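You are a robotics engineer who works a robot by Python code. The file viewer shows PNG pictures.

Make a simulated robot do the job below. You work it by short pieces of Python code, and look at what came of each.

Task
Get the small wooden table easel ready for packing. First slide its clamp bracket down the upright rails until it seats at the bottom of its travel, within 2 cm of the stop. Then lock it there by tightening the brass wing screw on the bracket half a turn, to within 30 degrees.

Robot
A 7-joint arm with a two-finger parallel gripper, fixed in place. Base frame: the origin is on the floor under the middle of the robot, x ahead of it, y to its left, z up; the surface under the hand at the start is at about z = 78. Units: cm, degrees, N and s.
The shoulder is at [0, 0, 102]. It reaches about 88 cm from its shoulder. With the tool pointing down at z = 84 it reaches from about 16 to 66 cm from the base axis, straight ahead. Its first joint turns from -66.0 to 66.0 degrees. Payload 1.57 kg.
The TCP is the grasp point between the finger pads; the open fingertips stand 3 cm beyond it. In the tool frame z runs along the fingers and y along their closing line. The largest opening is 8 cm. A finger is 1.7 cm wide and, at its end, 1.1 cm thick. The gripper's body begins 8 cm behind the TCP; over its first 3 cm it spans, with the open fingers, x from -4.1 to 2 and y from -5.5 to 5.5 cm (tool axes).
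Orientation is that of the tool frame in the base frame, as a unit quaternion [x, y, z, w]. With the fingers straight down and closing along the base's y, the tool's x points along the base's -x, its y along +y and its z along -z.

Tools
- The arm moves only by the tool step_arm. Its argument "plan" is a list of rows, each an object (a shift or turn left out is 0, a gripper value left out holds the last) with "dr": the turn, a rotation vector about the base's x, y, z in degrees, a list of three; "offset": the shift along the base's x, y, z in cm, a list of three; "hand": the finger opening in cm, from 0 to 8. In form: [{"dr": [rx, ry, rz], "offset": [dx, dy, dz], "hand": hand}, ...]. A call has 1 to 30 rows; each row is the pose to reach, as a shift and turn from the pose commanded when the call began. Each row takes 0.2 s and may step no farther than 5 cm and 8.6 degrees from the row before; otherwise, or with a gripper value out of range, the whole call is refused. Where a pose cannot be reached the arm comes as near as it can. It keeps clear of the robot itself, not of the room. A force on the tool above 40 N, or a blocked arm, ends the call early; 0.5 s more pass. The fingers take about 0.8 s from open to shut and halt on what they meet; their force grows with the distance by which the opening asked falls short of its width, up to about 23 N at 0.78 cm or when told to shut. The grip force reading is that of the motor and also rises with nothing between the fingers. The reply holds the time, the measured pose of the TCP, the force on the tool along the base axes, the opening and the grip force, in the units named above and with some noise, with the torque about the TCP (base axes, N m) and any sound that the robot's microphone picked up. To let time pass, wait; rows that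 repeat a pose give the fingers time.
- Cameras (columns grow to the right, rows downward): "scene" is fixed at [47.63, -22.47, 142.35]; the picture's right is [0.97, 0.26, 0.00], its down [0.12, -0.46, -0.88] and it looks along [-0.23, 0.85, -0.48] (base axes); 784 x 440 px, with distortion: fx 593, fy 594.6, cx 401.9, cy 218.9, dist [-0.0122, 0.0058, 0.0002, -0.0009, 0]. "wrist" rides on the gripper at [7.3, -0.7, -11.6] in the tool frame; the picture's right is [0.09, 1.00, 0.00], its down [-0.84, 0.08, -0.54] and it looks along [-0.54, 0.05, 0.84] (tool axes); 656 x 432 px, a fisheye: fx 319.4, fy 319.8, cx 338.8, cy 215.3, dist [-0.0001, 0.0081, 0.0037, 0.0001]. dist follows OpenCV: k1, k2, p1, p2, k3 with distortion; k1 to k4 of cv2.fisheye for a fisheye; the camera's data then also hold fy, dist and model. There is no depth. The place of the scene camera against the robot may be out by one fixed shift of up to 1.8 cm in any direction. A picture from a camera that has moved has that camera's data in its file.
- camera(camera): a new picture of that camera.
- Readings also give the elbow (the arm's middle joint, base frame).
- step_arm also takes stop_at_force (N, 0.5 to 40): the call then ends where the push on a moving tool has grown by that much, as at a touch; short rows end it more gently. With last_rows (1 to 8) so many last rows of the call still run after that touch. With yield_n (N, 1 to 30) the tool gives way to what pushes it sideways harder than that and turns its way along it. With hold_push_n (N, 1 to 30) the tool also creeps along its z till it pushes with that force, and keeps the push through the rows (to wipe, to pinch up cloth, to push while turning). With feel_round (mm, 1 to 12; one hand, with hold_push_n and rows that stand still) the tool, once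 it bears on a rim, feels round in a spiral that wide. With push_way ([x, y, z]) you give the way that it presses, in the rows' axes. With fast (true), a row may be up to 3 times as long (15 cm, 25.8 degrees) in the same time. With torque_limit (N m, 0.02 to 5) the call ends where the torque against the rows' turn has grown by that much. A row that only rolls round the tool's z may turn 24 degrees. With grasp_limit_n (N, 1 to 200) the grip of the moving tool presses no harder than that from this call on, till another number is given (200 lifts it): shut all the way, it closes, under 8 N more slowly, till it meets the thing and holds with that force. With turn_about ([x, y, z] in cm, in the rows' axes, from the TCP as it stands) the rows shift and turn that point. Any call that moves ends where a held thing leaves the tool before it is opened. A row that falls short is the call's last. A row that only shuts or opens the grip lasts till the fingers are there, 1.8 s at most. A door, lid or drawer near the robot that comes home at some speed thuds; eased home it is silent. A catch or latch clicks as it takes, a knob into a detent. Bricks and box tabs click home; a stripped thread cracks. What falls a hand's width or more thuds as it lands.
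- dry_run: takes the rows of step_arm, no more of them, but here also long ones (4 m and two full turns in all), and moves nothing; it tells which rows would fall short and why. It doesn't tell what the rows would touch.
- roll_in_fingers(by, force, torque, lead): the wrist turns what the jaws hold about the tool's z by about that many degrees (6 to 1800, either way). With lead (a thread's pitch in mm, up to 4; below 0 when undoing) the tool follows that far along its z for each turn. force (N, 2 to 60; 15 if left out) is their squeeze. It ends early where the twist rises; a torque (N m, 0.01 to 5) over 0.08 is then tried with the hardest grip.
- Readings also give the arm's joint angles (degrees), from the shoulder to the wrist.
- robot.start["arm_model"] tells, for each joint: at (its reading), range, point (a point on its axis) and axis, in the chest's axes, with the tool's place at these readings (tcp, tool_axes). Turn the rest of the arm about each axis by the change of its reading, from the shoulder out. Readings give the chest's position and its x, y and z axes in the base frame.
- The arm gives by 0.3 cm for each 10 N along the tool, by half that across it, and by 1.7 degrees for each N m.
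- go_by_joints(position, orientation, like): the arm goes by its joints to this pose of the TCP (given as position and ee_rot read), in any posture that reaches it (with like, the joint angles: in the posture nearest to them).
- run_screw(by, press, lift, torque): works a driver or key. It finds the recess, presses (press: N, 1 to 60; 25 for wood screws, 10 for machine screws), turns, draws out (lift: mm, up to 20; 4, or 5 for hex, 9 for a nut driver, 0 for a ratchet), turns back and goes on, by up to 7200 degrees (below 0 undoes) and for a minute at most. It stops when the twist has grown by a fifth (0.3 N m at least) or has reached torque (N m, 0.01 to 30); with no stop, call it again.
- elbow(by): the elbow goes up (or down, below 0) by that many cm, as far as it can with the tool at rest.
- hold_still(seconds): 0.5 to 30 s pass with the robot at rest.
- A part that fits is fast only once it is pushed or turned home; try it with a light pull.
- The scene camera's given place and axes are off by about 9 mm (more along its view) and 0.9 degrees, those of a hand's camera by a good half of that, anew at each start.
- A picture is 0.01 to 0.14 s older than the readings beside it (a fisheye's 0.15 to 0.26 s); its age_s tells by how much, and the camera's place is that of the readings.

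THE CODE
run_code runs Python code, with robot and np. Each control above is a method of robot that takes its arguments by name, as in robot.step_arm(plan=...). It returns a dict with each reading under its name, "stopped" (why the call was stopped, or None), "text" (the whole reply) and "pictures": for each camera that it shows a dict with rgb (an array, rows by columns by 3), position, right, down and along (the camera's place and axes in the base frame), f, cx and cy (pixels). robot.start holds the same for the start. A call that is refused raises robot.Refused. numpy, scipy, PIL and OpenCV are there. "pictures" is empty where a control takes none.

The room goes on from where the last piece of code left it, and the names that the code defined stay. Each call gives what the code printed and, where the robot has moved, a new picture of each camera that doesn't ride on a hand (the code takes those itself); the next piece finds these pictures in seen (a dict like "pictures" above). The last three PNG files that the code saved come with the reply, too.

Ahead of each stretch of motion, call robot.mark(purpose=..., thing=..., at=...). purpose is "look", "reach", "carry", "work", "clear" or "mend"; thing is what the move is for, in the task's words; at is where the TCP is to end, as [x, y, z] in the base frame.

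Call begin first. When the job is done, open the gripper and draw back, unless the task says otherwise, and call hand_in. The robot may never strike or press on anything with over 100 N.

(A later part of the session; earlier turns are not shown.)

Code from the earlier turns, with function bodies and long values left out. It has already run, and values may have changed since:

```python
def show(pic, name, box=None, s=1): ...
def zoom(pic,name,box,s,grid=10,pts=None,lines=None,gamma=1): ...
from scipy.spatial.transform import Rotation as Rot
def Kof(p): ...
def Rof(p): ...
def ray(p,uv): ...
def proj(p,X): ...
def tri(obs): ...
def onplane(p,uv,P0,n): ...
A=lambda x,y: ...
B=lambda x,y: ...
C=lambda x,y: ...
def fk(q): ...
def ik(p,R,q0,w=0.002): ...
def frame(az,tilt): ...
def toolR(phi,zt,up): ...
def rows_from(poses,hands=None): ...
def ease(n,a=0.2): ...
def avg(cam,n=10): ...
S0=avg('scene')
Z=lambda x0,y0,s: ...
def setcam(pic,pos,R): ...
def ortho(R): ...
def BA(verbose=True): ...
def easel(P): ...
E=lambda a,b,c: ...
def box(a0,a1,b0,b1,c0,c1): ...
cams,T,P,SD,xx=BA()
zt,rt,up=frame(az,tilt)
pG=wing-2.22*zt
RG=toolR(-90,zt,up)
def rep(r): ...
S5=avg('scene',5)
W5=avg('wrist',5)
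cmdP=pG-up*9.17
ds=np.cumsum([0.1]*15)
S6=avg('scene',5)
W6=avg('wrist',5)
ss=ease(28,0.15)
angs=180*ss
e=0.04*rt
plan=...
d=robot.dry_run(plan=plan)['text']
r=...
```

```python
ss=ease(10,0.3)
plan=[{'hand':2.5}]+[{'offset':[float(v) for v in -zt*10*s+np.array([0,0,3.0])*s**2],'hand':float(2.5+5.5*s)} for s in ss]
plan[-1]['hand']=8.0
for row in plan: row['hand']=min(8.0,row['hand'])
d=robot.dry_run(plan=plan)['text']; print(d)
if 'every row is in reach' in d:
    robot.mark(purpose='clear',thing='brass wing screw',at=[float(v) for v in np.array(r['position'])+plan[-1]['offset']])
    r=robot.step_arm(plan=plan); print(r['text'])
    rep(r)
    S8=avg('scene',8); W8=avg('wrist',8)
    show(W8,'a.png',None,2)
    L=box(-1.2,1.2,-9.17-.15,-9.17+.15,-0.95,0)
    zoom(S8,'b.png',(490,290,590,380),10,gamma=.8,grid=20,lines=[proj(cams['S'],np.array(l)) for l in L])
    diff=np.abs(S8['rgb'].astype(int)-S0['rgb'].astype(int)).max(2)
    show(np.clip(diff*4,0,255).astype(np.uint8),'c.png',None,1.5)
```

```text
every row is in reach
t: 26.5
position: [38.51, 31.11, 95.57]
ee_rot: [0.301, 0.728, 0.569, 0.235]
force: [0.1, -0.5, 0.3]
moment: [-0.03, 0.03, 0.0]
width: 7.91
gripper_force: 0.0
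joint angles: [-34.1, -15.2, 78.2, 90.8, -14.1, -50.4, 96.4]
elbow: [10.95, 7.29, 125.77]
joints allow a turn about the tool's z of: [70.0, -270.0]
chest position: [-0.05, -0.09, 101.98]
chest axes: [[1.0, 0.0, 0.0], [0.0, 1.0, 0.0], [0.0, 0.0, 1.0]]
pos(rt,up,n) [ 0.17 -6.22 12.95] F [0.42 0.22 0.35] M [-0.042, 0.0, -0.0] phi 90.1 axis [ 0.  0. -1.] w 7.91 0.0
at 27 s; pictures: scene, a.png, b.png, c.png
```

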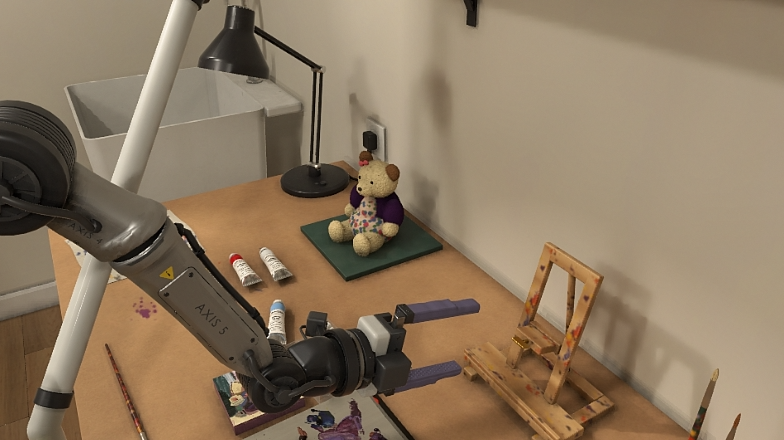

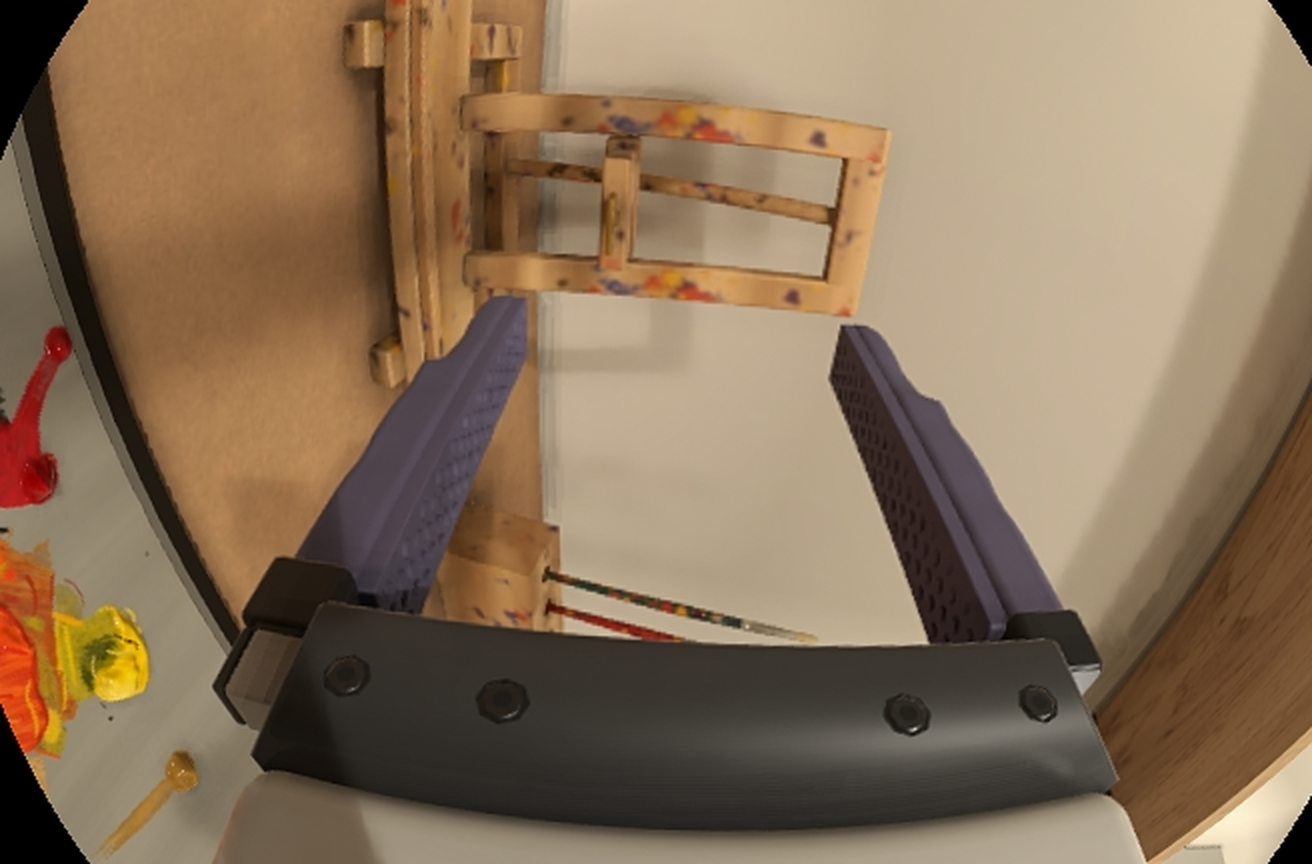

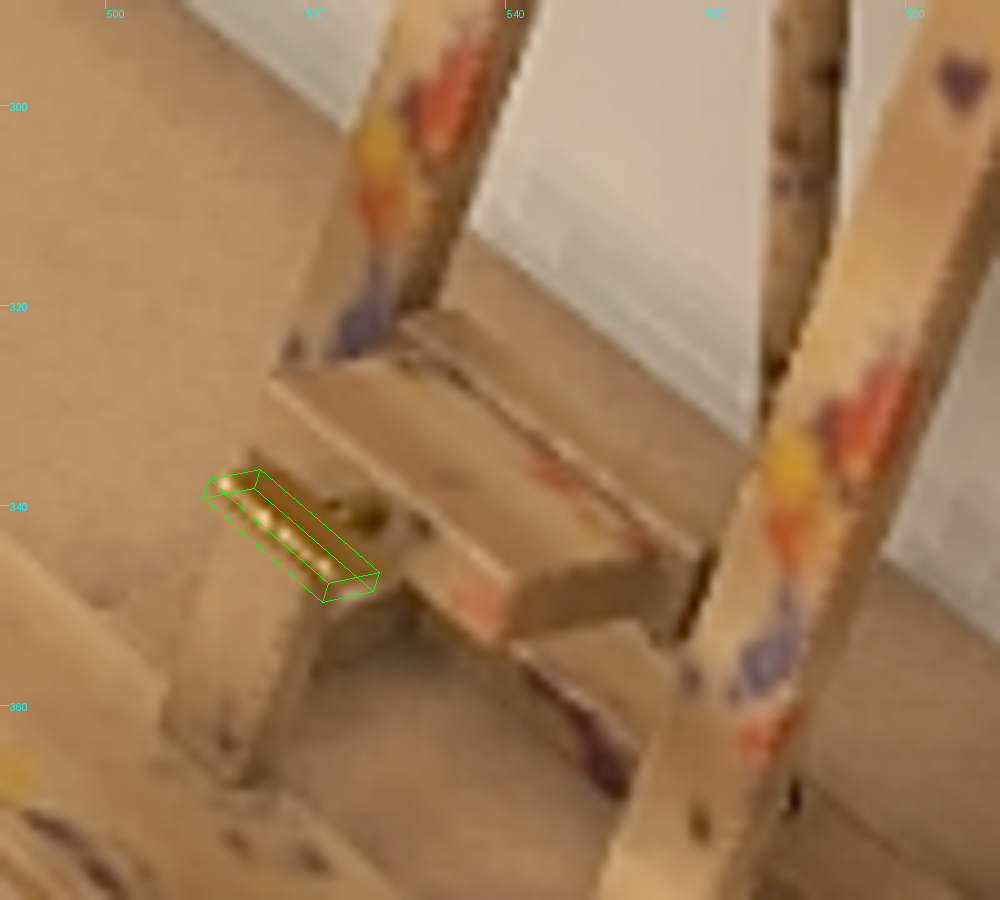

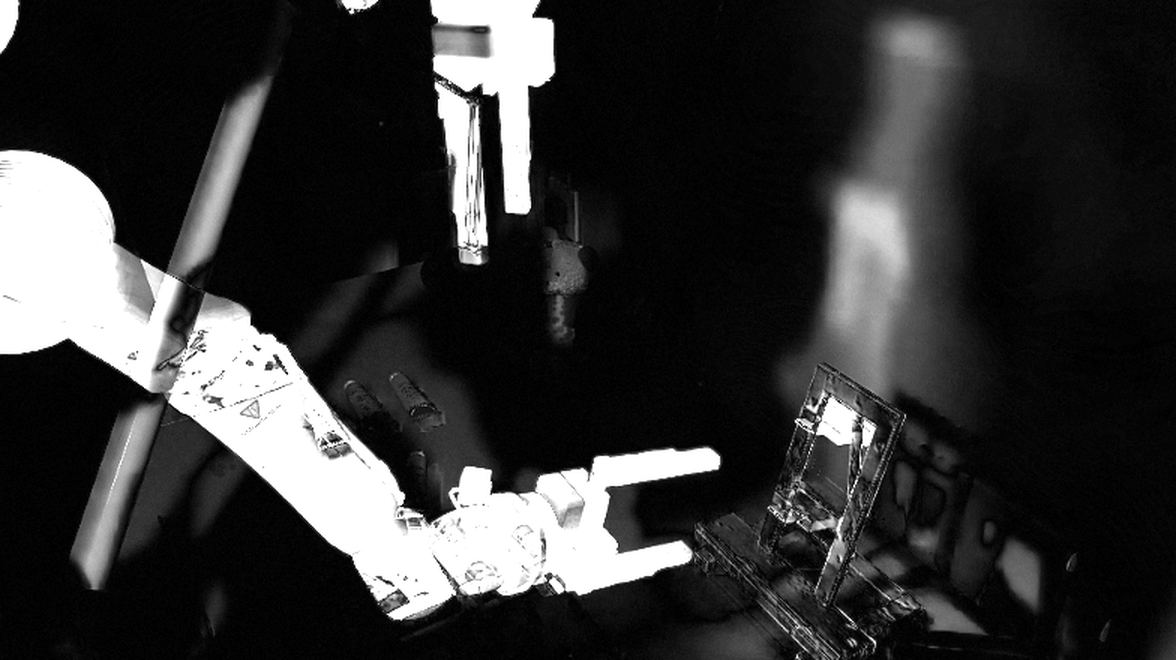

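Request:
hand_in()

```text
Handed in.
```

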